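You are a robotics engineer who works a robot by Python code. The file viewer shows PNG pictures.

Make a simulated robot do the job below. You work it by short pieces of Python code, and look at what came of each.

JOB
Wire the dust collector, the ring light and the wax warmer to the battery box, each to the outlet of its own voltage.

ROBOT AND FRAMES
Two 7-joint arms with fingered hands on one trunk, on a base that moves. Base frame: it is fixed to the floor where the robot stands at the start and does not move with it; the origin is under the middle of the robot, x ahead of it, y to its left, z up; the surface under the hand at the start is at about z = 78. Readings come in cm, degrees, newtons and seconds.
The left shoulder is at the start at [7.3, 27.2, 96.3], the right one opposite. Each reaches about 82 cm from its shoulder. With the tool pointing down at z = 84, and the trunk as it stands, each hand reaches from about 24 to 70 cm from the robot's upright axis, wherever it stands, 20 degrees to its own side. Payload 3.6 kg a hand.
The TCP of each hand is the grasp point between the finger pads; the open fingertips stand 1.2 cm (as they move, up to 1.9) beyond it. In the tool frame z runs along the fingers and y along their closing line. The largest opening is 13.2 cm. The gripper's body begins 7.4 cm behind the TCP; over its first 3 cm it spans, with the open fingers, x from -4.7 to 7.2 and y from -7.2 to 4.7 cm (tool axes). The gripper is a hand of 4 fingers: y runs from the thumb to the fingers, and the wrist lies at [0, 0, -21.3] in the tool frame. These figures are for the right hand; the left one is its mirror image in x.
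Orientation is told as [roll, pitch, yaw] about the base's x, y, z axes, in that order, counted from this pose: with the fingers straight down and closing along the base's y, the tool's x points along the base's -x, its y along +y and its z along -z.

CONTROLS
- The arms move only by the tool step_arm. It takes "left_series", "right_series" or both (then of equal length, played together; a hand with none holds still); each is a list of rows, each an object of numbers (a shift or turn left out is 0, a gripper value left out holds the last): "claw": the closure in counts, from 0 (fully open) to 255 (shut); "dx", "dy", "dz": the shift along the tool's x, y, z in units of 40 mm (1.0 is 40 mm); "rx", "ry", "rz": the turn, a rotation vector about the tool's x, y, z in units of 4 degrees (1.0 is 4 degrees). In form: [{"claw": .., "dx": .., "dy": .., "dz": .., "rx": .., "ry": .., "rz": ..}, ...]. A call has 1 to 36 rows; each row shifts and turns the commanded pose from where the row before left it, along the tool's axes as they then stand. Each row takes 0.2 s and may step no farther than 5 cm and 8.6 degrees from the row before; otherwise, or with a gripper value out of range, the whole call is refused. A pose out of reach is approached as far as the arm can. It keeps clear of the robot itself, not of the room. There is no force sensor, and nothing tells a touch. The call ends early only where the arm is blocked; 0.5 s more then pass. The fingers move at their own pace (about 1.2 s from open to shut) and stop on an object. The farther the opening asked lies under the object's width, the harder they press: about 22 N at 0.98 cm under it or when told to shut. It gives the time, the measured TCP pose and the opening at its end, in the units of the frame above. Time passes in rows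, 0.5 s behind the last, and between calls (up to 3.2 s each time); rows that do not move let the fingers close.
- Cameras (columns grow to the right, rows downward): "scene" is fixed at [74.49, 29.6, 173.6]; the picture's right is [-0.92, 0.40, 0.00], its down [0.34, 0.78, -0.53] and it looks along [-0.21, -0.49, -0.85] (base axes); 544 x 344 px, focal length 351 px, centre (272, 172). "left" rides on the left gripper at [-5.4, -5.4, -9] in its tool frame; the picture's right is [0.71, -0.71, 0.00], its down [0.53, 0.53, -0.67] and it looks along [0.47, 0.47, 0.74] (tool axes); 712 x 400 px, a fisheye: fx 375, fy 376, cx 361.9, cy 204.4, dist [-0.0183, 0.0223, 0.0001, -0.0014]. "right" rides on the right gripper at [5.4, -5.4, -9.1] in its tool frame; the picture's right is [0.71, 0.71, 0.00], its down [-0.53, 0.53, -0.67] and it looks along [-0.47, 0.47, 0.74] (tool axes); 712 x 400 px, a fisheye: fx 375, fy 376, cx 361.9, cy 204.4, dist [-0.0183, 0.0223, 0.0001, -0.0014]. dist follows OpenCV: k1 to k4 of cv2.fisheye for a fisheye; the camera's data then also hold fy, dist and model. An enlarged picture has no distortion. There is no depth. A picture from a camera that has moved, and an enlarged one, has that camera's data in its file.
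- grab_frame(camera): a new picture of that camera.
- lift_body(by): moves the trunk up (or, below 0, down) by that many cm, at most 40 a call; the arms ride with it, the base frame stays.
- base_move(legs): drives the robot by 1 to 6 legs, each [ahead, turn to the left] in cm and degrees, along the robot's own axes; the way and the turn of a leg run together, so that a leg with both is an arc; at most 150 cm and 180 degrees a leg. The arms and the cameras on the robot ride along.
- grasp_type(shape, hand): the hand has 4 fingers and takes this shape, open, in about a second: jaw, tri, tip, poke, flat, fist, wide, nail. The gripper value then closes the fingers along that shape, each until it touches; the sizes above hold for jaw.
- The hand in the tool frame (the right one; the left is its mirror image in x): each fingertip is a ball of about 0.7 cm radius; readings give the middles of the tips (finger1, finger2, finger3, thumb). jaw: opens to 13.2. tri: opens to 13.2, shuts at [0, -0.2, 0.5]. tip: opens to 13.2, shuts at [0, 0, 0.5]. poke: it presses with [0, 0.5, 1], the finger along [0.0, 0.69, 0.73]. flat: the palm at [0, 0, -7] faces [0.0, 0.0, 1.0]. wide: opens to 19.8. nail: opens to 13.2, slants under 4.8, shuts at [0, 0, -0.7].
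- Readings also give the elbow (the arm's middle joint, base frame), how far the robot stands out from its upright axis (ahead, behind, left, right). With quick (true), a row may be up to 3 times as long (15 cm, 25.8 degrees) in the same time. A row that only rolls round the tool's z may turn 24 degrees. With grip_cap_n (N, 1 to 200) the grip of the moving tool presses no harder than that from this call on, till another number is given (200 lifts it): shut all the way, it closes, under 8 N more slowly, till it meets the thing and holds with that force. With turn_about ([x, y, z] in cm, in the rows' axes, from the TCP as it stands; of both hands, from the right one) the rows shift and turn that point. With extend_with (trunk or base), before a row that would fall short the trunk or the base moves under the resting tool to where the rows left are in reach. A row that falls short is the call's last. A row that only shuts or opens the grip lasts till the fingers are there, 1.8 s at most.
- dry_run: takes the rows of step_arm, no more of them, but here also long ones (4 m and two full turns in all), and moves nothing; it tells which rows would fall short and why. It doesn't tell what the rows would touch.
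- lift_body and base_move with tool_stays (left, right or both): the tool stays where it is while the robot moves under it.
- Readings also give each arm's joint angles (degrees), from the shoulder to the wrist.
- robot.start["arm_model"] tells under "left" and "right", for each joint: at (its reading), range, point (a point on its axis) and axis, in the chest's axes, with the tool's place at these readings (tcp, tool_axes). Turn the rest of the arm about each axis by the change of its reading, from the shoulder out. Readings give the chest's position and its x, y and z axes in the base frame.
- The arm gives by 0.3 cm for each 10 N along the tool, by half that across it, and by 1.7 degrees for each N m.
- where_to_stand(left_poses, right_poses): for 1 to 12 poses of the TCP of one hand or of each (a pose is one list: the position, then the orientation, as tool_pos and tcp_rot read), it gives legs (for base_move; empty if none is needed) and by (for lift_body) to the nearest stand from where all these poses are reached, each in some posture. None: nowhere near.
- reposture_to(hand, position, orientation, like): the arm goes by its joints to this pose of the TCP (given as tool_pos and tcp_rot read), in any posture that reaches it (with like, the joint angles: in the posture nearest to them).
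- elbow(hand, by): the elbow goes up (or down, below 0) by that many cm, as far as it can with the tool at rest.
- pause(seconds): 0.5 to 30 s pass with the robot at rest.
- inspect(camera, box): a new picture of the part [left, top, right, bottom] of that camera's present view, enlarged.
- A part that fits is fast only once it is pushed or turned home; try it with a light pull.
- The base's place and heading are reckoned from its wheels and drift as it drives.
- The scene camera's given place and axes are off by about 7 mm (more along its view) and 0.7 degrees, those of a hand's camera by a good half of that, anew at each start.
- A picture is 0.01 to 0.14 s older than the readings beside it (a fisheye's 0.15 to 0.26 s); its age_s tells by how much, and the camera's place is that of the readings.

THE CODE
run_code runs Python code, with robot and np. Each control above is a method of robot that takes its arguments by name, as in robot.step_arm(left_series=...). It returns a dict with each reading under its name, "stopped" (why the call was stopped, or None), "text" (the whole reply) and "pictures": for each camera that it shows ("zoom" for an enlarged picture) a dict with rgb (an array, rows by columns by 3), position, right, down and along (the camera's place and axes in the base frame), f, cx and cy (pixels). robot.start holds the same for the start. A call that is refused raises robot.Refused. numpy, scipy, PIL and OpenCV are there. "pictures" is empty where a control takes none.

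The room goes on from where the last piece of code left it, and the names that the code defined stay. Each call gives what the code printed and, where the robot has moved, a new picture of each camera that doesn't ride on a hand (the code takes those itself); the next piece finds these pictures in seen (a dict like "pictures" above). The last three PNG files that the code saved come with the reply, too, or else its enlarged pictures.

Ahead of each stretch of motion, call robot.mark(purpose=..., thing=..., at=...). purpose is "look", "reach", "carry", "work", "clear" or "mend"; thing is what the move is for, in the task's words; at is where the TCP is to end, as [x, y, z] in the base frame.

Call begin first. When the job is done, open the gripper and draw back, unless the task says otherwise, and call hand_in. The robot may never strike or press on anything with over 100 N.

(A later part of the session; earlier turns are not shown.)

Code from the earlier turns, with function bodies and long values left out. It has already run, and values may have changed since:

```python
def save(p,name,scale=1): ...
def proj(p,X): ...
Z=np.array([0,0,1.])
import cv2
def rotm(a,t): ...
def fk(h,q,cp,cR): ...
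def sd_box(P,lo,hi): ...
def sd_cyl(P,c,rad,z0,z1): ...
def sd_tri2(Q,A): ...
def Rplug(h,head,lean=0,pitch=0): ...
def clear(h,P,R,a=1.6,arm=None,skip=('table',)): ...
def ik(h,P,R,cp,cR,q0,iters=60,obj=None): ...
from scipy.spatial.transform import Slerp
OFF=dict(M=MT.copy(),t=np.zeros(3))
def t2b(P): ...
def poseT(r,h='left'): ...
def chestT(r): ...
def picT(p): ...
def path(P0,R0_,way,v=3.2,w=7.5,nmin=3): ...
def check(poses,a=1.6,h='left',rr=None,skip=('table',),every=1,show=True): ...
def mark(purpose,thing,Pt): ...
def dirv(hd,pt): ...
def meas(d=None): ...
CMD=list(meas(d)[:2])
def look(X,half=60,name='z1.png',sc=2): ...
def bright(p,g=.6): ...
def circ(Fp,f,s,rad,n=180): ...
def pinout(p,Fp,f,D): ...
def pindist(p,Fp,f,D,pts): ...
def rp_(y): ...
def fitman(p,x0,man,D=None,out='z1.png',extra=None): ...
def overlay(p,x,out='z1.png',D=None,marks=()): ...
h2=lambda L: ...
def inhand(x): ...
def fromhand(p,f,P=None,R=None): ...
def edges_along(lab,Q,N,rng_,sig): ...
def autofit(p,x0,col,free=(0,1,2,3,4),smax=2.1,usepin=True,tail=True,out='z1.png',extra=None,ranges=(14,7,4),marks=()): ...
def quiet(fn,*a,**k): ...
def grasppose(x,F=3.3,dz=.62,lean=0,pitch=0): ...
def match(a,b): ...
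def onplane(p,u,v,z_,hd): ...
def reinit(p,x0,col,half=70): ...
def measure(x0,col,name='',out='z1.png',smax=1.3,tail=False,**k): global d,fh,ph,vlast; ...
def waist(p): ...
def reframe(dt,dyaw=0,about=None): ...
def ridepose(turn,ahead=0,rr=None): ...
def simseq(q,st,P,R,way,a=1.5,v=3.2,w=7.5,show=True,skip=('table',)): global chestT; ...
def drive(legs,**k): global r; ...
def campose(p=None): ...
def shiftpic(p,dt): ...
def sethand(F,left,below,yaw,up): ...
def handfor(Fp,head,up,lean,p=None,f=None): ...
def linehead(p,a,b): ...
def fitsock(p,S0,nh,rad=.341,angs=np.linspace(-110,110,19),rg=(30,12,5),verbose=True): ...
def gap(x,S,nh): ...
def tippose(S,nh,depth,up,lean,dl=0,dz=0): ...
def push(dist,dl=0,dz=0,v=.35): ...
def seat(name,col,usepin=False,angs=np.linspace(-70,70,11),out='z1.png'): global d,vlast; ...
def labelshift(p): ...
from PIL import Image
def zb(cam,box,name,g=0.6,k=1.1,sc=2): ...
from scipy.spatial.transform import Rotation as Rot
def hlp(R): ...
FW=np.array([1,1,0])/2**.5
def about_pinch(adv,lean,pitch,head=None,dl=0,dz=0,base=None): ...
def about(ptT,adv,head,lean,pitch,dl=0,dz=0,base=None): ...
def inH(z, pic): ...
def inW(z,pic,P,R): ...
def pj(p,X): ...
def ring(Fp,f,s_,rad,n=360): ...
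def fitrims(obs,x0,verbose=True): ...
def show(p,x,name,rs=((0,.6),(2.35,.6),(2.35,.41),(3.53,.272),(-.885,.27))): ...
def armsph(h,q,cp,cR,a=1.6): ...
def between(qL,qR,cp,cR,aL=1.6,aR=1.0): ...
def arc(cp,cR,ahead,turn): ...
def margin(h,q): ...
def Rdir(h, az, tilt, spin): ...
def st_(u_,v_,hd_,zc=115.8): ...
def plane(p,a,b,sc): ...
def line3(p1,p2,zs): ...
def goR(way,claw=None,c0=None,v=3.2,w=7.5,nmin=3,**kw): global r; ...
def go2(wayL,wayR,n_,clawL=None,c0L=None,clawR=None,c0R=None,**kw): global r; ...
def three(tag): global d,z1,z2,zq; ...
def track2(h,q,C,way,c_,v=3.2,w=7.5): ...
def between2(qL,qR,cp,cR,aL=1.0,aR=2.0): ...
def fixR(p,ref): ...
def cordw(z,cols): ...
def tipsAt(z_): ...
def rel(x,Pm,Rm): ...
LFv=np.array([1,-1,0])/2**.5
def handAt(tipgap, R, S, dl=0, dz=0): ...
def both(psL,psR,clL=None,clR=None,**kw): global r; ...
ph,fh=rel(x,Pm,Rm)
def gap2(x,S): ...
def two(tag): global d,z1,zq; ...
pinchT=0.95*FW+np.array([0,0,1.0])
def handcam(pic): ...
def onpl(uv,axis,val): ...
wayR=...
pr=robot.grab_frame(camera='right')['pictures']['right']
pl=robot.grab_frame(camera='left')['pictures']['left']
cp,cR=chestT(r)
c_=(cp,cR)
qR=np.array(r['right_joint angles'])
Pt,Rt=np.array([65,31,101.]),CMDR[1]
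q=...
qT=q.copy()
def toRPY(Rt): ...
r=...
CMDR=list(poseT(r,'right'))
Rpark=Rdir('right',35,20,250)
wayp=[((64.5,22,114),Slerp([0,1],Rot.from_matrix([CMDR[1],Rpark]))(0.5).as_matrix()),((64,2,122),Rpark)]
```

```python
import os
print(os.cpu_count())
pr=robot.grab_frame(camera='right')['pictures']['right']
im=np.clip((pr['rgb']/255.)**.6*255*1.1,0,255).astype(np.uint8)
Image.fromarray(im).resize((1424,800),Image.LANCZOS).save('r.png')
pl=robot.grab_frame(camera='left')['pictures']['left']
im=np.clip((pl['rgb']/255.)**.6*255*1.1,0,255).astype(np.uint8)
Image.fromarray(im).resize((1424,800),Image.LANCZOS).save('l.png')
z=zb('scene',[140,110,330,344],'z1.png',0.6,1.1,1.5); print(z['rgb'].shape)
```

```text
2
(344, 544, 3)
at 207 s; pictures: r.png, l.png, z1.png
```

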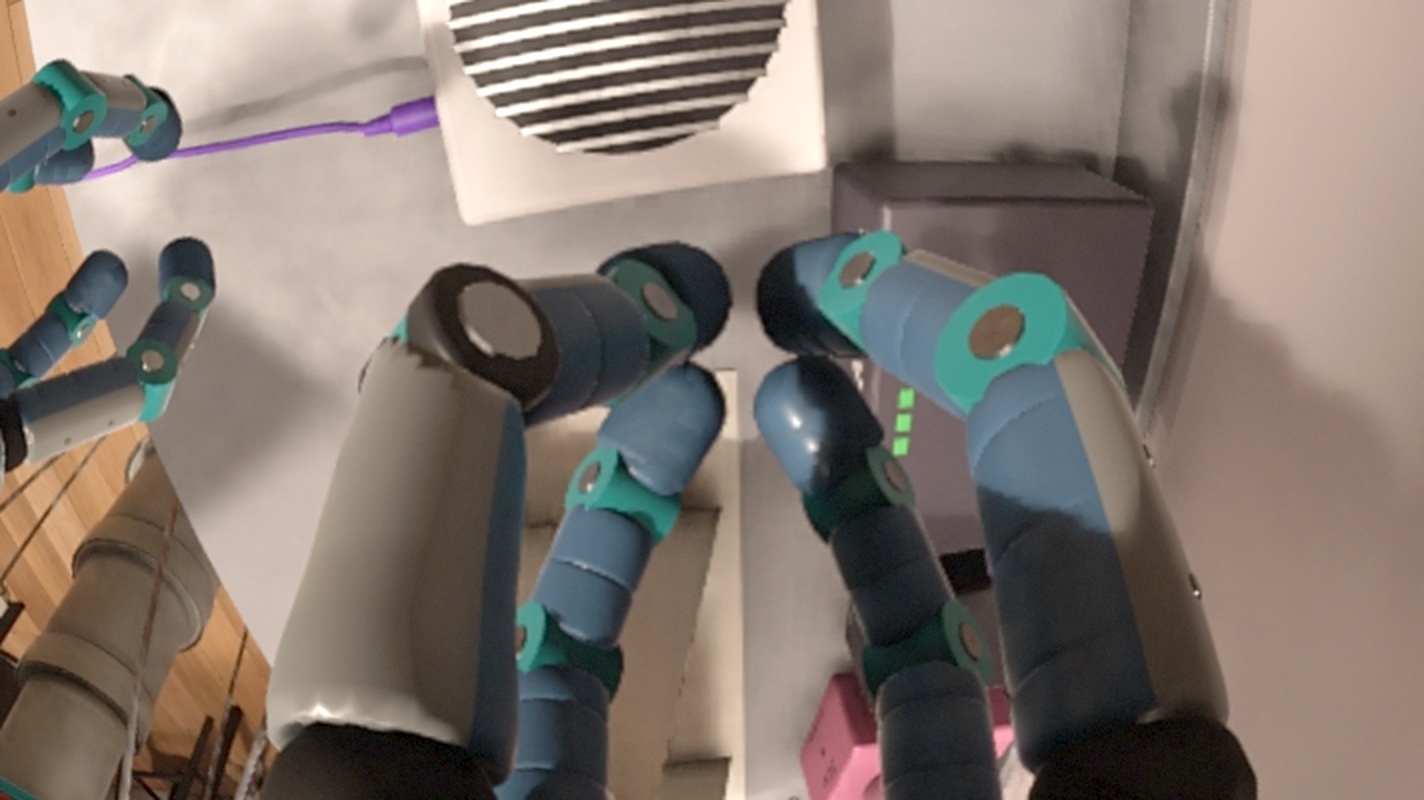

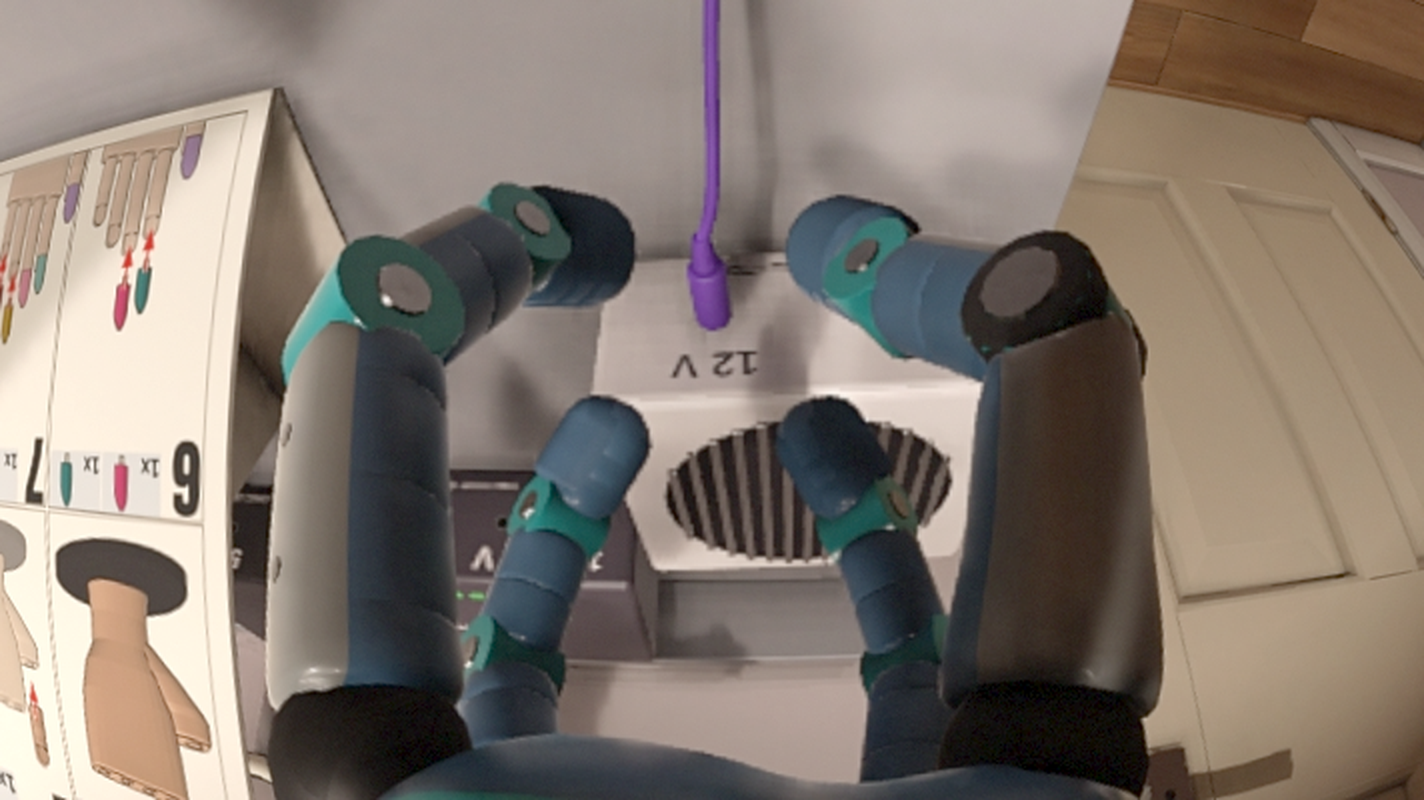

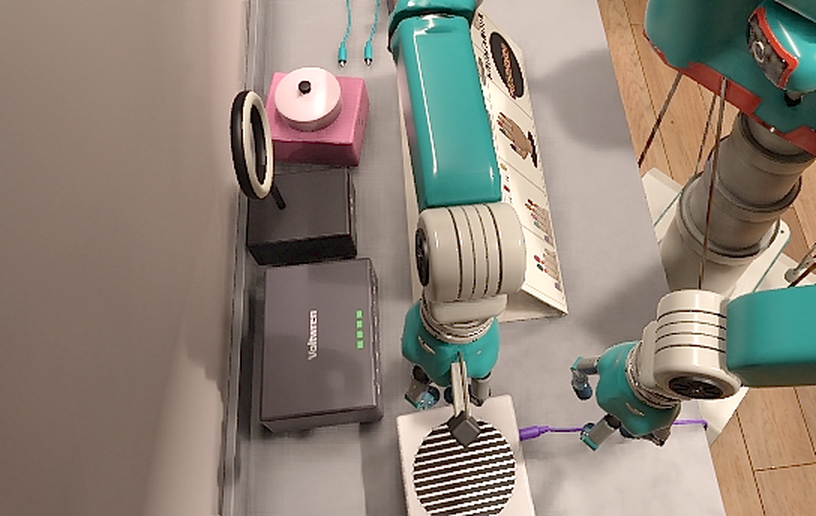

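```python
z1=zb('right',[390,335,450,400],'z1.png',0.8,1.0,1.5)
z2=zb('right',[330,170,400,280],'z2.png',0.7,1.0,1.5)
z3=zb('right',[310,300,390,400],'z3.png',0.7,1.0,1.5)
print(z1['rgb'].shape,z2['rgb'].shape,z3['rgb'].shape)
```

```text
(712, 712, 3) (712, 712, 3) (712, 712, 3)
at 207 s; pictures: z1.png, z2.png, z3.png
```

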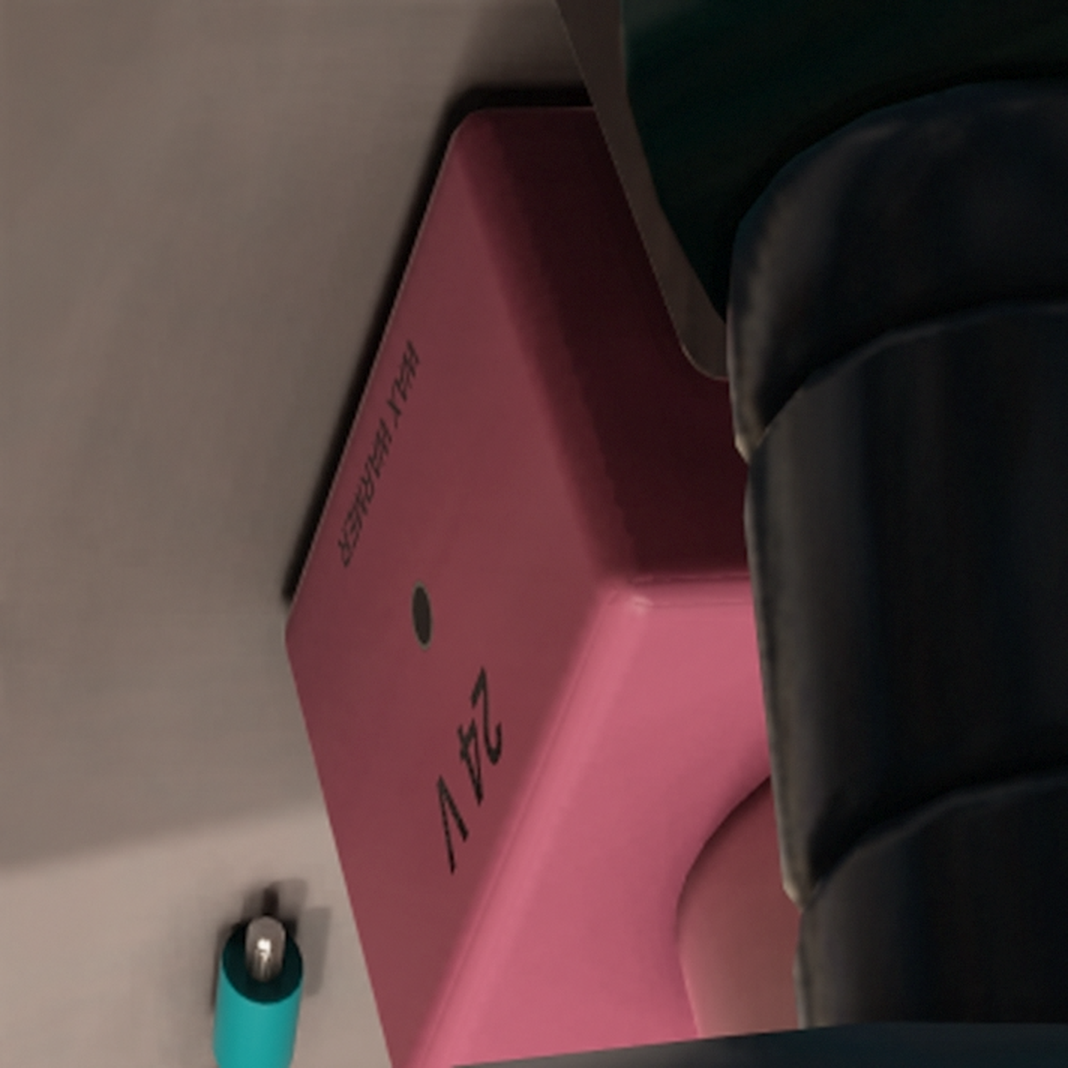

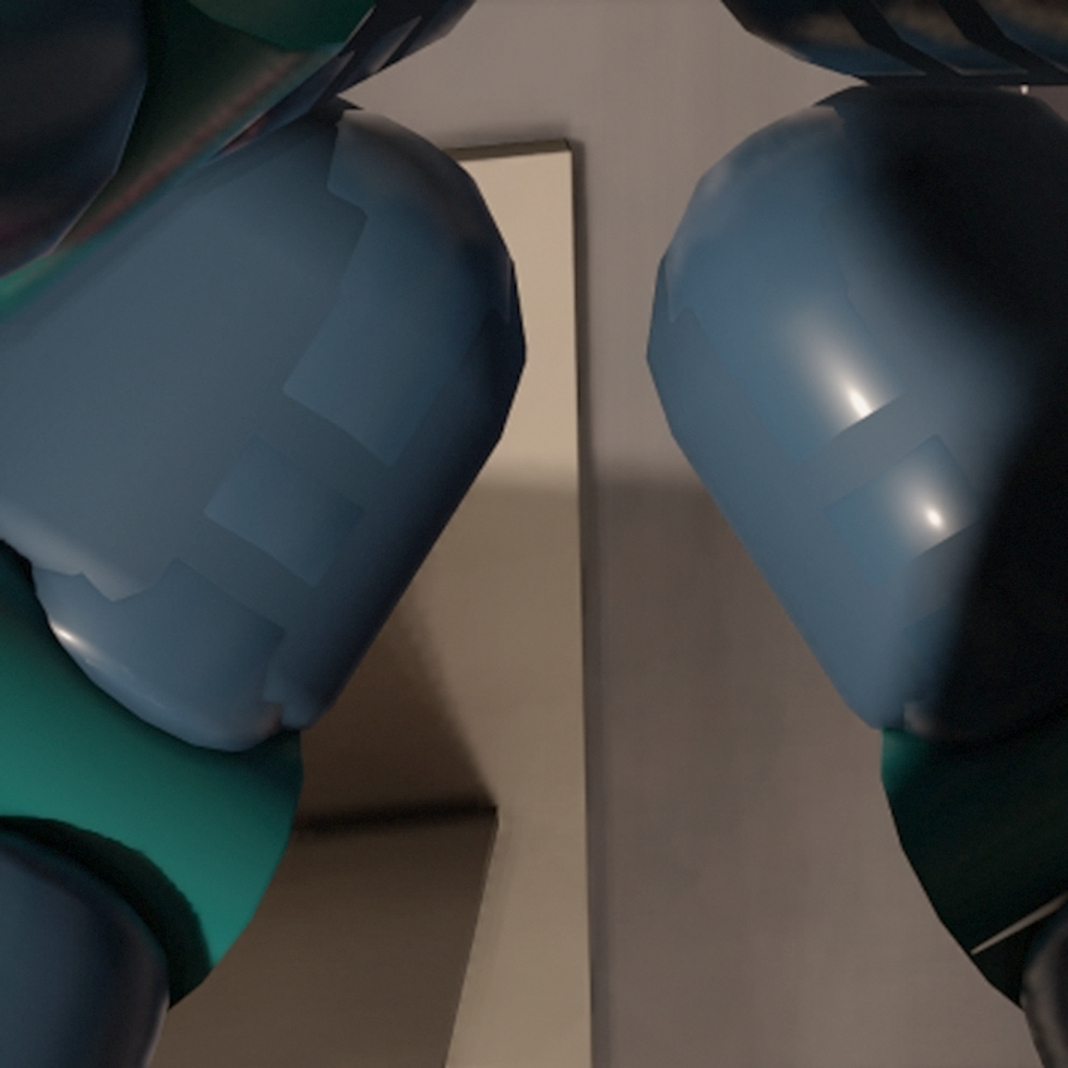

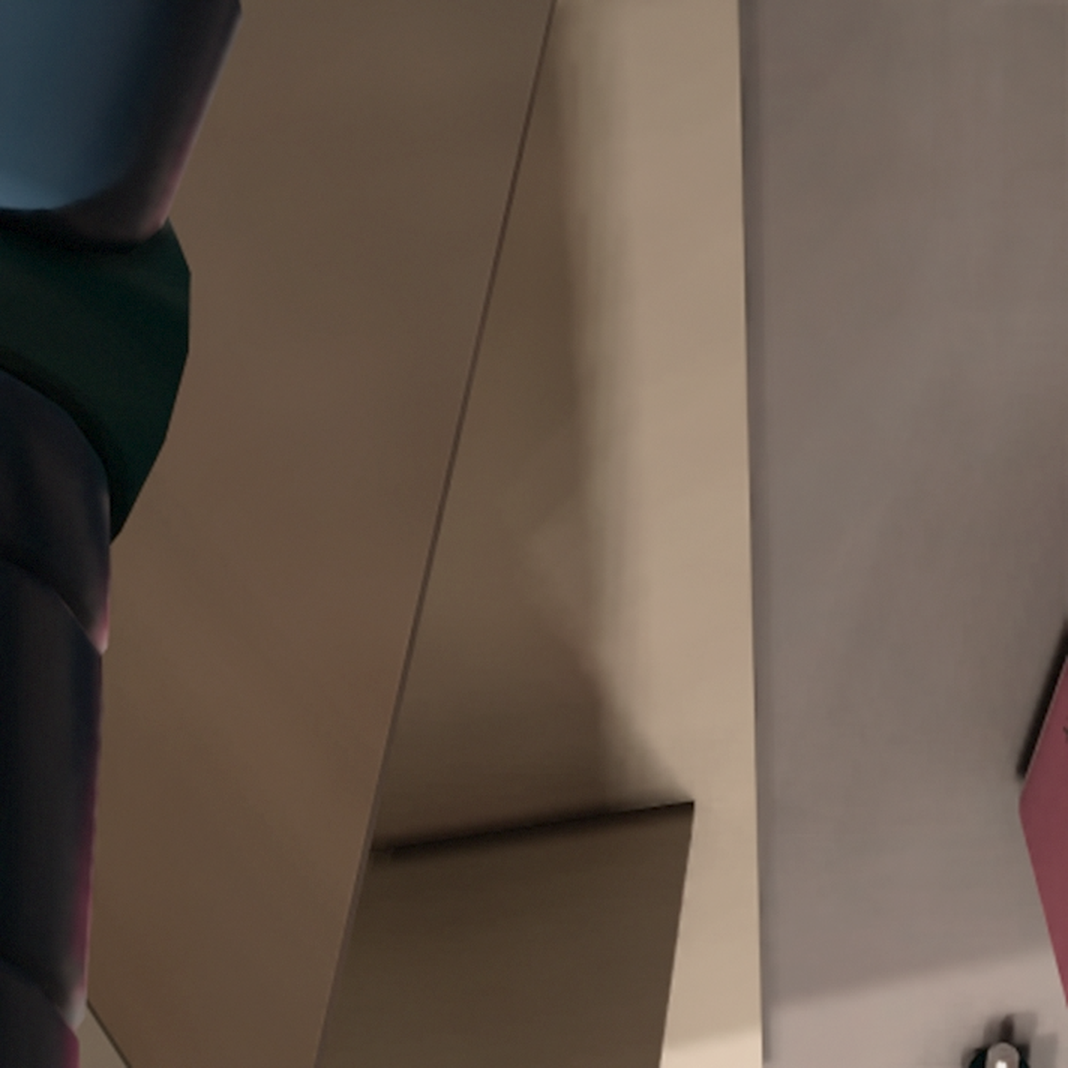

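```python
zs1=zb('scene',[215,195,305,320],'z1.png',0.7,1.0,2.5)
zs2=zb('scene',[300,225,400,325],'z2.png',0.7,1.0,2.5)
print(zs1['rgb'].shape,zs2['rgb'].shape)
for h in ('left','right'):
    P,R,pts,axs=fk(h,np.array(r[h+'_joint angles']),*chestT(r))
    print(h,P.round(1));print(pts.round(1));print(axs.round(2))
```

```text
(344, 544, 3) (344, 544, 3)
left [48.5 33.2 92. ]
[[  1.4  12.5 115.5]
 [ -1.4  18.1 118.2]
 [  4.7  23.9 122.3]
 [ 20.9  36.8 129.9]
 [ 29.5  36.9 125.4]
 [ 44.   33.2 112.8]
 [ 45.2  33.2 107.5]]
[[ 0.66 -0.69 -0.3 ]
 [-0.12 -0.48  0.87]
 [-0.65 -0.62 -0.44]
 [-0.32  0.74 -0.59]
 [-0.74  0.19  0.64]
 [ 0.3   0.95  0.07]
 [-0.21 -0.    0.98]]
right [ 64.9  31.  101.1]
[[ 31.3 -18.3 115.5]
 [ 37.  -21.3 117.6]
 [ 44.7 -16.2 119.3]
 [ 61.   -1.8 122.6]
 [ 63.1   7.6 122.8]
 [ 61.6  27.1 121.8]
 [ 62.4  28.1 116.4]]
[[ 0.67 -0.68  0.3 ]
 [ 0.29 -0.13 -0.95]
 [ 0.82  0.55  0.17]
 [-0.23  0.03  0.97]
 [-0.08  1.   -0.05]
 [-0.98 -0.09 -0.17]
 [ 0.16  0.18 -0.97]]
at 207 s; pictures: z1.png, z2.png
```

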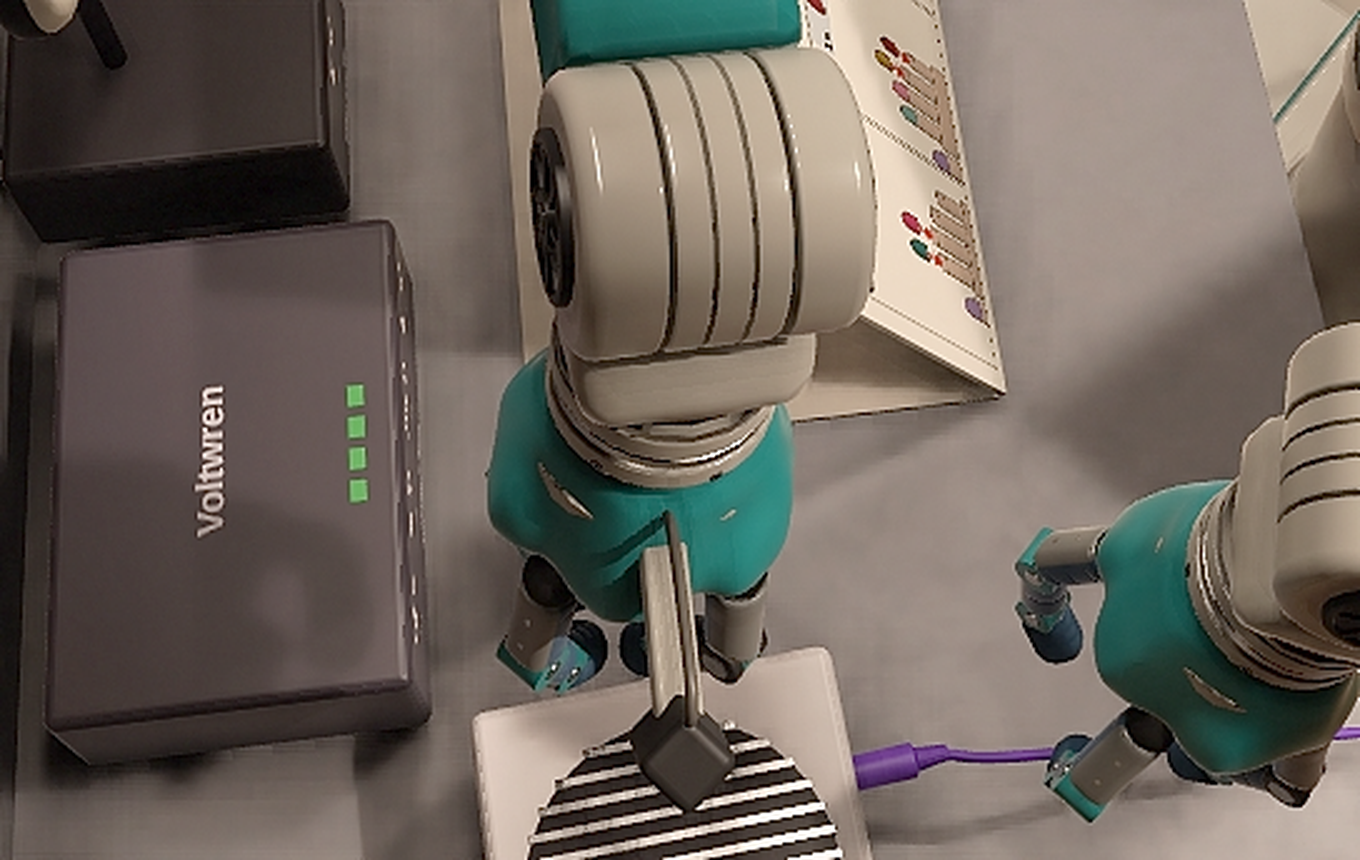

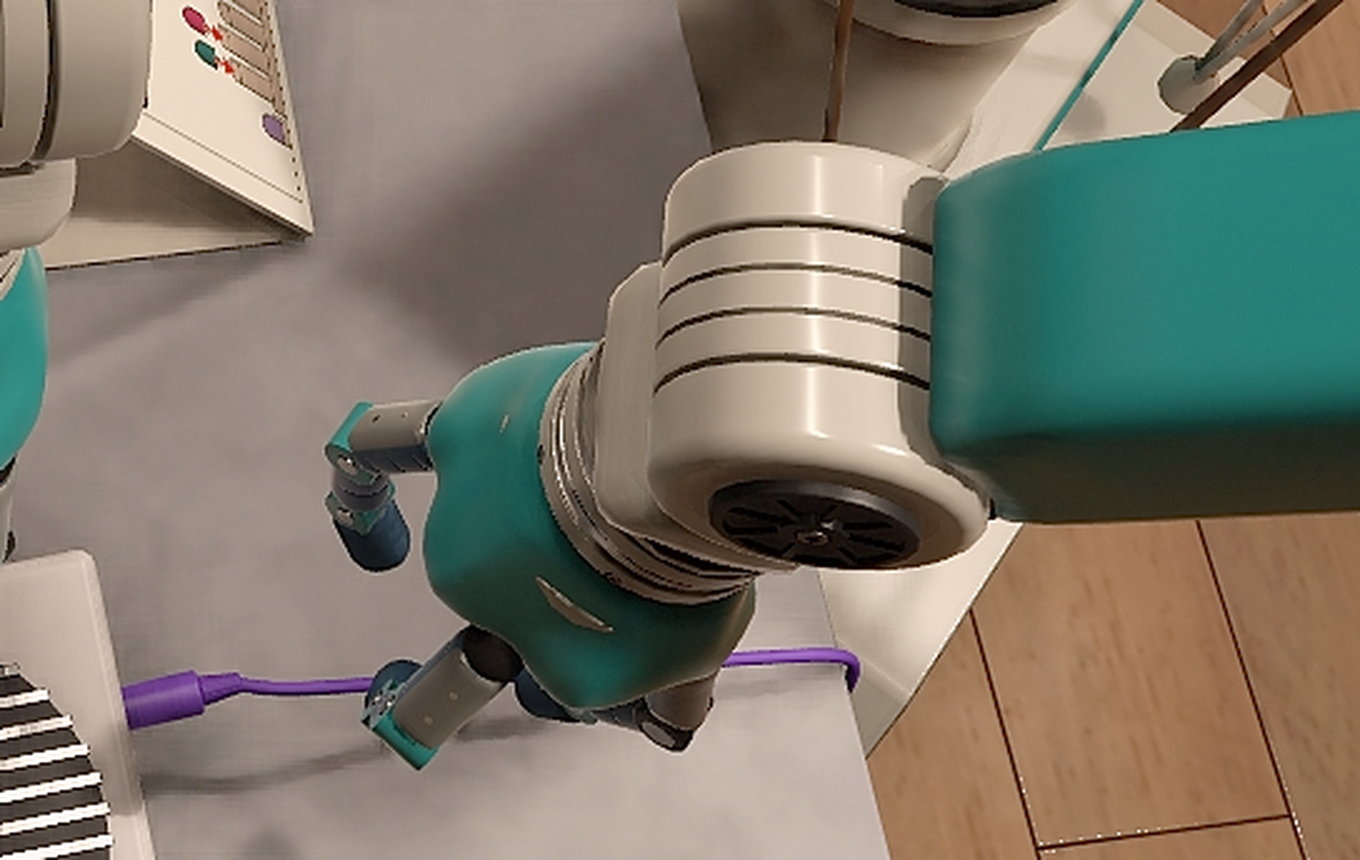

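```python
def fpoly(claw):
    cs=[0,180,232,255]
    tip=(np.interp(claw,cs,[7.3,2.6,1.3,.75]),.53); dj=(np.interp(claw,cs,[7.2,3.55,2.45,2.0]),np.interp(claw,cs,[-1.35,-.95,-.9,-.85]))
    kn=(np.interp(claw,cs,[6.3,4.7,3.85,3.5]),np.interp(claw,cs,[-4.2,-3.4,-3.15,-3.1]))
    return np.array([tip,dj,kn,(3.4,-7.6)])
def hand2(h,claw):
    """spheres (x,y,z,r), labels"""
    sx=1 if h=='right' else -1; pl=fpoly(claw); S=[];L=[]
    for d in((1,0),(0,1),(-1,0),(0,-1)):
        d=np.array(d,float);t_=np.array([-d[1],d[0]])
        for i,k,rad in zip(range(3),(4,5,6),(.7,.68,.75)):
            for t in np.linspace(0,1,k,endpoint=False):
                p=pl[i]*(1-t)+pl[i+1]*t;S.append((*(d*p[0]),p[1],rad));L.append('fing')
        for j,rad,hw in((1,.58,.66),(2,.72,.75)):
            for a in np.linspace(0,2*np.pi,10,endpoint=False):
                for s in(-1,1):
                    S.append((*(d*(pl[j][0]+(rad-.05)*np.cos(a))+t_*s*(hw-.05)),pl[j][1]+(rad-.05)*np.sin(a),.05));L.append('knuck')
        S.append((*(d*2.9),-9.2,1.85));L.append('palm')
    for z_,rad in((-11,3.8),(-13.5,3.4),(-16.3,3.3)): S.append((0,0,z_,rad));L.append('palm')
    S+=[(sx*6.,-6,-10.1,1.7),(sx*4.7,-4.7,-11.2,1.0),(sx*3.6,-3.6,-11.8,1.0)];L+=['cam']*3
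    return np.array(S),np.array(L)
def arm2(W,ax6,fd,E=None,Sh=None):
    """wrist drum at W with axis ax6; forearm along fd (toward the elbow)"""
    e2=np.cross(ax6,fd);e2/=np.linalg.norm(e2);S=[];L=[]
    for a in np.linspace(0,2*np.pi,16,endpoint=False):
        for s in(-2.9,-1.45,0,1.45,2.9): S.append((*(W+ax6*s+2.6*(fd*np.cos(a)+e2*np.sin(a))),.82));L.append('wrist')
    for t in np.arange(4,23,1.5):
        for i,j in((1,1),(1,-1),(-1,1),(-1,-1),(1,0),(0,1),(-1,0),(0,-1)): S.append((*(W+fd*t+2.0*(i*ax6+j*e2)),1.05));L.append('fore')
    if E is not None:
        for t in np.linspace(0,1,4): S.append((*((W+fd*22)*(1-t)+E*t),4.6));L.append('elbow')
        for t in(.2,.4,.6,.8): S.append((*(E+t*(Sh-E)),5));L.append('upper')
    return np.array(S),np.array(L)
ENV=dict(po=np.zeros(3),bat=0.,wax=0.,ring=0.,dust=np.zeros(3))
def sdf2(P):
    o={};Pp=P-ENV['po']
    a=np.array([49.4,79.1]);b=np.array([64.5,105.]);e=(b-a)/np.linalg.norm(b-a);n=np.array([e[1],-e[0]]);Q=Pp[:,[0,2]]-a
    o['poster']=sd_box(np.c_[Q@e,Pp[:,1],Q@n],[0,-23.4,-.2],[np.linalg.norm(b-a),18.9,.2])
    dt=sd_tri2(Pp[:,[0,2]],[(49.6,79),(67.5,79),(61.2,99)])
    o['strutR']=np.hypot(dt,np.maximum(np.abs(Pp[:,1]+14.7)-.15,0));o['strutL']=np.hypot(dt,np.maximum(np.abs(Pp[:,1]-10.6)-.15,0))
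    o['plate']=sd_box(Pp,[49.4,-23.4,78],[68.6,18.9,79.15])
    o['table']=sd_box(P,[35.5,-130,74],[90,47,78.9])
    o['bat']=sd_box(P-[ENV['bat'],0,0],[72.95,11.1,78],[86,29.0,85.4])
    o['ringb']=sd_box(P-[ENV['ring'],0,0],[75.55,-1.7,78],[88.3,7.8,85.4])
    o['ring']=sd_box(P,[82.6,-3.5,85],[85.2,9.5,108])
    Rw=rotm(Z,np.radians(-10));Pw=(P-[74.25,-10.8,0])@Rw-[ENV['wax'],0,0];o['wax']=sd_box(Pw,[0,-5.4,78],[13,5.4,85.4])
    o['pot']=sd_cyl(Pw,(6.5,0),4.4,85,90)
    Rd=rotm(Z,np.radians(5));o['dust']=sd_box((P-ENV['dust']-[57.95,29.3,0])@Rd,[0,0,78],[12.95,14,85.4])
    o['wall']=np.minimum(90.3-P[:,0],sd_box(P,[88.6,-130,78],[92,47,87]))
    o['tray']=sd_box(P,[61,-49,78],[70,-29,80.1])
    o['pfing']=sd_box(P,[66.6,-47.5,78],[69.0,-30.3,89])
    o['phand']=sd_box(P,[50.5,-60,78],[56,-49,95])
    return o
_H={}
def body(h,P,R,claw,pts=None,axs=None):
    k=(h,int(claw))
    if k not in _H:_H[k]=hand2(h,claw)
    S,L=_H[k];S=np.c_[P+S[:,:3]@R.T,S[:,3]]
    if pts is not None:
        fd=axs[4]*np.sign(axs[4]@(pts[3]-pts[5]));S2_,L2=arm2(pts[5],axs[5],fd,pts[3],pts[1]);S=np.r_[S,S2_];L=np.r_[L,L2]
    return S,L
def clr2(S,L,skip=('table',),n=6):
    out=[]
    for k,d in sdf2(S[:,:3]).items():
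        if k in skip: continue
        d=d-S[:,3]
        if d.min()>6: continue
        for l in np.unique(L): out.append((round(float(d[L==l].min()),2),k,str(l)))
    return sorted(out)[:n]
# overlay on the scene zoom
def overlay(zp,S,name,sc=2.5):
    p=picT(zp);im=cv2.resize(np.clip((zp['rgb']/255.)**.7*255,0,255).astype(np.uint8),None,fx=sc,fy=sc,interpolation=cv2.INTER_CUBIC)
    m=np.zeros(im.shape[:2],np.uint8)
    for s in S:
        c=s[:3]-[.35,.28,0];q_=proj(p,c)*sc;rad=s[3]*p['f']/((c-p['position'])@p['along'])*sc
        cv2.circle(m,tuple(np.round(q_).astype(int)),int(round(rad)),255,-1)
    cs,_=cv2.findContours(m,cv2.RETR_LIST,cv2.CHAIN_APPROX_NONE);cv2.drawContours(im,cs,-1,(255,255,0),1);Image.fromarray(im).save(name)
SS=[]
for h,cl in(('left',180),('right',232)):
    P,R,pts,axs=fk(h,np.array(r[h+'_joint angles']),*chestT(r));SS.append(body(h,P,R,cl,pts,axs)[0])
overlay(zs1,np.vstack(SS),'z1.png');overlay(zs2,np.vstack(SS),'z2.png')
print('ph,fh',ph,fh)
```

```text
ph,fh [2.11 2.01 0.89] [0.73 0.69 0.04]
at 207 s; pictures: z1.png, z2.png
```

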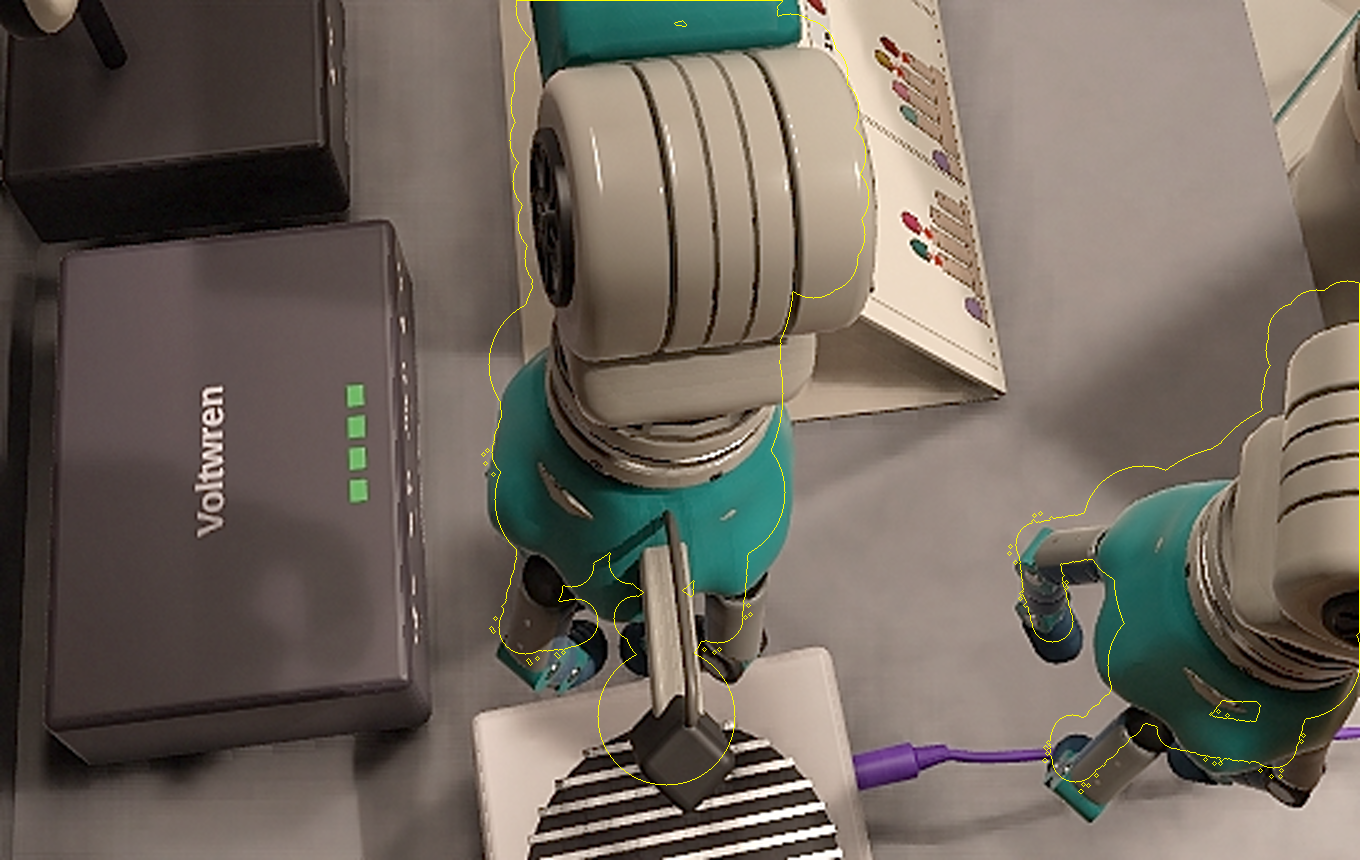

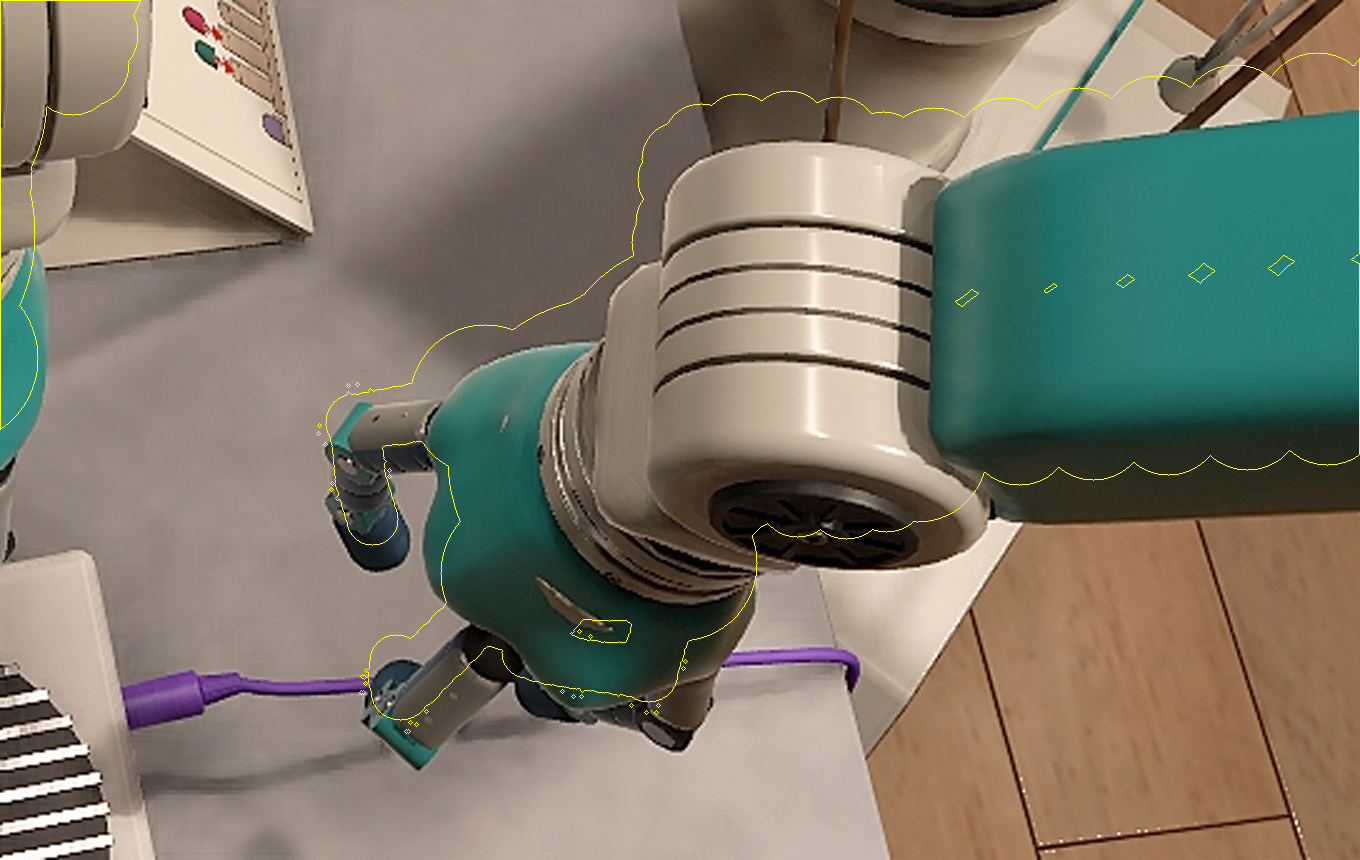

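```python
print(FW,LFv,pinchT)
SOCK=dict(ring=(np.array([75.55,3.2,82.25]),0,'ringb'),wax=(np.array([74.25,-10.8,82.25]),-10,'wax'),b1=(np.array([72.95,13.4,82.25]),0,'bat'),b2=(np.array([72.95,17.8,82.25]),0,'bat'),b4=(np.array([72.95,26.6,82.25]),0,'bat'))
def insPose(S,nh_,gap,lean,pitch,yaw=0,F=2.9,below=1.0):
    """gap: plug front to face; the plug pivots about the pinch"""
    R=Rplug('left',nh_+yaw,lean,pitch);n=dirv(nh_,0);pin=FW*.92+np.array([0,0,below])
    return S-n*(gap+F-.92)-R@pin,R
S,nh_,nm=SOCK['b2']
print('finger clearance at home; rows lean, cols pitch 0..-15')
for lean in(0,5,10,15,20,25,30,40):
    row=[]
    for pt in(0,-3,-6,-9,-12,-15):
        P,R=insPose(S,nh_,0,lean,pt);B,L=body('left',P,R,228);row.append(round(float((sdf2(B[:,:3])['bat']-B[:,3]).min()),2))
    print(lean,row)
```

```text
[0.71 0.71 0.  ] [ 0.71 -0.71  0.  ] [0.67 0.67 1.  ]
finger clearance at home; rows lean, cols pitch 0..-15
0 [-0.15, 0.04, 0.23, 0.41, 0.6, 0.79]
5 [-0.22, -0.02, 0.19, 0.37, 0.56, 0.75]
10 [-0.35, -0.14, 0.07, 0.21, 0.39, 0.6]
15 [-0.54, -0.32, -0.18, 0.02, 0.24, 0.44]
20 [-0.62, -0.43, -0.31, -0.17, 0.05, 0.27]
25 [-0.8, -0.6, -0.39, -0.2, 0.04, 0.27]
30 [-0.89, -0.67, -0.44, -0.2, 0.04, 0.27]
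40 [-0.89, -0.67, -0.44, -0.2, 0.04, 0.27]
at 207 s; pictures: none, as the robot has not moved
```

```python
import time
def pitchFor(lean): return -np.interp(abs(lean),[0,5,10,15,20,25],[7,7.5,9,12,14,15])
def evalT(name,lean,fd,back=0):
    S,nh_,nm=SOCK[name];res=[]
    for gap,pt in((1.5,max(pitchFor(lean)+5,-8)),(0,pitchFor(lean))):
        P,R=insPose(S+dirv(nh_,0)*back,nh_,gap,lean,pt);B,L=body('left',P,R,228)
        W=P-21.3*R[:,2];ax6=np.cross(R[:,2],fd);ax6/=np.linalg.norm(ax6)+1e-9
        A,LA=arm2(W,ax6,fd);B=np.r_[B,A];L=np.r_[L,LA];o=sdf2(B[:,:3])
        for k in('poster','strutL','strutR'):
            d=o[k]-B[:,3];i=d.argmin();res.append((round(float(d[i]),1),k,str(L[i])))
    return min(res),W+31*fd
t0=time.time()
for name in('ring','b1','wax','b2'):
  for dl in(0,4.3,7,10):
    ENV['po']=np.array([-dl,0,0]);best=[]
    for lean in(-20,-10,0,10,20,30,40):
        b=(-9,)
        for az in(95,110,130,150,180,210):
            for el in(10,30,45,60):
                (c,k,l),E=evalT(name,lean,dirv(az,el))
                if E[0]<=60 and E[2]<=135 and c>b[0]: b=(c,k[:6],l,az,el)
        best.append((lean,)+b)
    print(name,dl,' '.join('%d:%.1f(%s,%s,%d,%d)'%(b[0],b[1],b[2][0]+b[2][-1],b[3][:2],b[4],b[5]) for b in best))
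ENV['po']=np.zeros(3);print(time.time()-t0)
```

```text
ring 0 -20:-0.9(pr,fo,180,60) -10:0.4(pr,wr,210,60) 0:1.3(pr,fo,180,60) 10:0.4(pr,wr,150,60) 20:-0.9(pr,fo,180,60) 30:-0.9(pr,fo,130,60) 40:-0.8(sL,ca,110,10)
ring 4.3 -20:2.6(pr,fo,110,45) -10:4.3(pr,fo,130,60) 0:4.9(pr,wr,130,60) 10:4.0(pr,fo,130,60) 20:2.4(pr,fo,110,45) 30:1.2(sL,ca,110,10) 40:-0.0(sL,ca,110,10)
ring 7 -20:5.1(pr,fo,110,45) -10:6.8(pr,fo,130,60) 0:7.5(pr,fo,130,60) 10:6.0(sL,ca,130,60) 20:4.2(sL,ca,110,45) 30:3.1(sL,ca,110,10) 40:2.3(sL,ca,110,10)
ring 10 -20:7.9(pr,fo,110,45) -10:9.6(pr,fo,130,60) 0:9.7(sL,ca,130,60) 10:8.2(pr,fo,110,30) 20:6.6(sL,ca,110,45) 30:5.7(sL,ca,110,10) 40:5.1(sL,ca,110,10)
b1 0 -20:-1.7(sL,ca,110,10) -10:-0.9(sL,ca,130,60) 0:-0.4(pr,wr,180,45) 10:-0.9(pr,wr,110,10) 20:-0.8(pr,wr,130,45) 30:0.2(pr,ca,110,10) 40:0.8(pr,ca,110,10)
b1 4.3 -20:-1.7(sL,ca,110,10) -10:-0.8(sL,ca,110,10) 0:1.1(sL,ca,110,10) 10:1.9(pr,wr,110,45) 20:1.1(pr,wr,110,60) 30:3.8(sL,kn,130,60) 40:4.2(sL,kn,110,10)
b1 7 -20:0.2(sL,ca,110,30) -10:1.3(sL,ca,110,10) 0:2.6(sL,ca,110,10) 10:3.6(sL,ca,110,10) 20:3.2(pr,wr,110,10) 30:5.3(pr,wr,130,30) 40:6.4(sL,ca,110,10)
b1 10 -20:3.1(sL,ca,110,30) -10:4.1(sL,ca,110,10) 0:5.1(sL,ca,110,10) 10:5.6(sL,ca,110,10) 20:5.7(sL,ca,110,10) 30:6.5(sL,ca,110,10) 40:7.4(sL,ca,110,10)
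wax 0 -20:-0.9(pr,wr,180,30) -10:-0.6(pr,wr,180,30) 0:0.6(pr,wr,180,60) 10:0.1(pr,wr,150,60) 20:-0.9(pr,fo,180,60) 30:-1.1(pr,fo,110,30) 40:-1.0(pr,fo,130,60)
wax 4.3 -20:0.4(pr,wr,110,60) -10:2.7(pr,wr,110,45) 0:3.8(pr,fo,180,60) 10:3.6(pr,fo,150,60) 20:2.5(pr,fo,130,60) 30:1.4(pr,fo,130,60) 40:1.5(pr,fo,130,60)
wax 7 -20:2.4(sR,ca,110,45) -10:4.2(sR,ca,110,45) 0:6.1(sR,ca,130,60) 10:6.0(pr,fo,130,60) 20:5.0(pr,fo,130,60) 30:4.0(pr,fo,130,60) 40:4.0(pr,fo,130,60)
wax 10 -20:4.7(sR,ca,110,45) -10:6.5(sR,ca,110,30) 0:8.1(sR,ca,130,60) 10:8.9(pr,fo,130,60) 20:7.9(pr,fo,130,60) 30:6.8(pr,fo,130,60) 40:6.8(pr,fo,130,60)
b2 0 -20:-1.0(pr,wr,130,30) -10:-0.8(pr,wr,130,60) 0:-0.4(pr,wr,110,30) 10:0.1(pr,ca,130,10) 20:1.0(pr,ca,110,10) 30:2.5(pr,ca,110,10) 40:3.7(pr,ca,110,10)
b2 4.3 -20:0.3(pr,wr,110,60) -10:1.9(pr,wr,110,45) 0:2.7(pr,wr,110,45) 10:3.0(pr,wr,110,10) 20:4.0(pr,ca,130,60) 30:5.1(pr,ca,110,10) 40:6.3(pr,ca,110,10)
b2 7 -20:2.5(sL,ca,110,45) -10:4.3(sL,ca,110,45) 0:5.4(pr,wr,110,45) 10:5.5(pr,wr,110,10) 20:5.8(pr,wr,130,30) 30:7.1(pr,ca,110,10) 40:8.2(pr,ca,110,10)
b2 10 -20:4.4(pr,fo,110,30) -10:6.1(sL,ca,110,10) 0:7.8(sL,ca,110,10) 10:8.3(pr,wr,110,10) 20:8.0(pr,wr,130,10) 30:9.5(pr,ca,110,10) 40:10.5(pr,ca,110,10)
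36.33424377441406
at 207 s; pictures: none, as the robot has not moved
```

```python
goR(wayp)
print('reach' in r['text'], r['trunk travel left (down, up)'], chestT(r)[0])
def check2(poses,claw=230,h='left',st=None,q=None,skip=('table',),every=1,verbose=True,n=5):
    st=st or chestT(r);q=np.array(r[h+'_joint angles'] if q is None else q,float);worst={};emax=0;mg=999;qs=[]
    for i,(P,R) in enumerate(poses):
        q,e=ik(h,P,R,*st,q,15);emax=max(emax,e);mg=min(mg,margin(h,q));qs.append(q)
        if i%every==0 or i==len(poses)-1:
            _,_,pts,axs=fk(h,q,*st);cl=claw[i] if hasattr(claw,'__len__') else claw
            for d_,k,L in clr2(*body(h,P,R,cl,pts,axs),skip,30):
                if d_<worst.get((k,L),(99,))[0]: worst[(k,L)]=(d_,i)
    w=sorted((v_[0],k,v_[1]) for k,v_ in worst.items())[:n];qs=np.array(qs)
    if verbose: print('rows',len(poses),'ikerr',round(emax,2),'margin',round(mg),'q',q.round(0),'j4 min/max',qs[:,3].min().round(),qs[:,3].max().round(),'elbow',pts[3].round(0),w)
    return qs,w,emax,mg
for az,tilt,zz in((24,45,54),(24,55,54),(10,55,54),(24,65,56)):
    Rp=Rdir('left',az,tilt,az-90);Pp=np.array([34,33.5,zz]);zt=Rp[:,2]
    way=[((36,34,95),Rplug('left',-30,0,-10)),((24,32,80),Rdir('left',az,25,az-85)),((24,30,63),Rp),(Pp,Rp)]
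    qs,w,_,_=check2(path(*CMD,way),150,skip=())
    print(qs[::4].round(0))
```

```text
R t 210.5 None P [ 64.16   1.82 122.09] -cmd [ 0.16 -0.18  0.09] q [114.9, 83.8, -72.0, 114.7, -71.1, 98.0, -13.4] w 1.11
False [-42.5, 25.1] [ 14.96  -4.26 115.43]
rows 22 ikerr 17.78 margin 0 q [  54.   18. -130.   76. -164.   51.  172.] j4 min/max 76.0 139.0 elbow [12. 38. 96.] []
[[ 117.   27. -123.   88.  -56.   38.  151.]
 [ 120.   47. -123.  112.  -63.   39.  127.]
 [ 113.   48. -135.  138. -139.   39.  172.]
 [  70.   48. -122.  132. -164.   68.  162.]
 [  62.   29. -139.  113. -164.   76.  172.]
 [  54.   19. -131.   79. -164.   53.  172.]]
rows 22 ikerr 21.62 margin 0 q [  54.   16. -138.   77. -164.   60.  172.] j4 min/max 77.0 139.0 elbow [13. 37. 96.] []
[[ 117.   27. -123.   88.  -56.   38.  151.]
 [ 120.   47. -123.  112.  -63.   39.  127.]
 [ 113.   48. -135.  138. -139.   39.  172.]
 [  69.   47. -124.  134. -164.   71.  165.]
 [  63.   23. -147.  113. -164.   86.  172.]
 [  55.   16. -139.   80. -164.   62.  172.]]
rows 23 ikerr 6.52 margin 0 q [   7.   16.  -43.   61. -159.   -1.   43.] j4 min/max 61.0 139.0 elbow [-4. 26. 85.] []
[[ 117.   27. -123.   88.  -56.   38.  151.]
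 [ 120.   47. -123.  111.  -63.   39.  127.]
 [ 117.   51. -136.  136. -130.   31.  159.]
 [  64.   60. -110.  135. -164.   56.  136.]
 [ -17.   29.  -34.  105. -164.   20.   42.]
 [  -1.   20.  -41.   72. -161.    3.   42.]]
rows 22 ikerr 22.02 margin 0 q [  57.   12. -147.   81. -164.   72.  172.] j4 min/max 81.0 139.0 elbow [14. 36. 97.] []
[[ 117.   27. -123.   88.  -56.   38.  151.]
 [ 120.   47. -123.  111.  -63.   39.  127.]
 [ 115.   48. -136.  137. -137.   38.  172.]
 [  71.   47. -126.  135. -164.   74.  167.]
 [  61.   18. -147.  112. -164.   95.  172.]
 [  58.   13. -147.   84. -164.   74.  172.]]
at 210 s; pictures: scene
```

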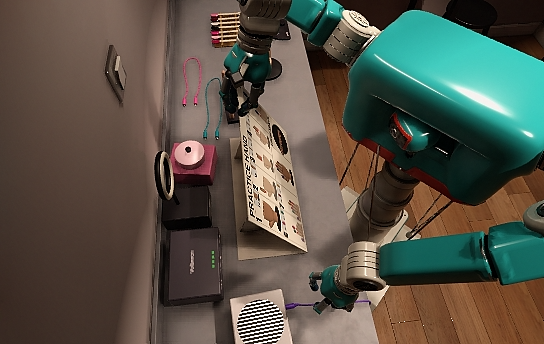

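```python
st=chestT(r);q0=np.array(r['left_joint angles'])
def trk(q,C,way,st,h='left',it=6):
    qs=[];em=0
    for P_,R_ in path(C[0],C[1],way):
        q,e=ik(h,P_,R_,*st,q,it);qs.append(q);em=max(em,e)
        if e>3: break
    return np.array(qs),em
res=[]
t0=time.time()
for az in(-90,-70,-50,-30,50,70,90):
  for tilt in(45,58):
    for ds in(-90,90,0,180):
      for via in((26,33),(24,22),(26,44)):
        Rp=Rdir('left',az,tilt,az+ds);Pp=np.array([34,33.5,55.]);zt=Rp[:,2]
        sl=Slerp([0,1],Rot.from_matrix([CMD[1],Rp]))
        Pa=Pp-6*zt;Pa[0]=min(Pa[0],29)
        way=[((34,(33+via[0+1])/2,91),sl(.25).as_matrix()),((via[0],via[1],78),sl(.65).as_matrix()),(Pa,Rp),(Pp,Rp)]
        qs,em=trk(q0,CMD,way,st)
        if em<.3: res.append((round(min(margin('left',q) for q in qs)),az,tilt,ds,via,int(np.abs(qs[:,5]).min()),qs[-1].round(0).tolist(),len(qs)))
print(time.time()-t0)
for x_ in sorted(res,reverse=True)[:40]: print(x_)
```

```text
9.704025506973267
(16, -50, 45, 90, (26, 44), 28, [43.0, 19.0, -94.0, 30.0, -23.0, 45.0, 99.0], 21)
(15, -30, 58, 90, (26, 44), 22, [31.0, 22.0, -76.0, 34.0, -14.0, 41.0, 89.0], 21)
(13, -50, 45, 0, (26, 44), 19, [40.0, 19.0, -80.0, 30.0, -40.0, 47.0, 14.0], 21)
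(12, -30, 45, 90, (26, 44), 14, [36.0, 29.0, -85.0, 53.0, -32.0, 21.0, 115.0], 21)
(7, -50, 45, 90, (26, 33), 7, [40.0, 19.0, -82.0, 30.0, -38.0, 47.0, 103.0], 20)
(5, -30, 58, 180, (26, 44), 34, [38.0, 22.0, -100.0, 34.0, 18.0, 41.0, 167.0], 25)
(1, -30, 45, 0, (26, 44), 4, [30.0, 28.0, -70.0, 53.0, -56.0, 26.0, 37.0], 21)
(0, -30, 58, 180, (26, 33), 18, [35.0, 23.0, -91.0, 34.0, 6.0, 40.0, 172.0], 25)
(0, -30, 45, 180, (26, 44), 15, [46.0, 28.0, -109.0, 53.0, 20.0, 20.0, 172.0], 25)
(0, -30, 45, 180, (26, 33), 5, [46.0, 28.0, -109.0, 53.0, 20.0, 20.0, 172.0], 25)
(0, -30, 45, -90, (26, 44), 0, [46.0, 28.0, -107.0, 53.0, -163.0, -20.0, 84.0], 22)
(0, -50, 45, -90, (26, 44), 0, [50.0, 17.0, -125.0, 30.0, -164.0, -44.0, 87.0], 24)
at 210 s; pictures: none, as the robot has not moved
```

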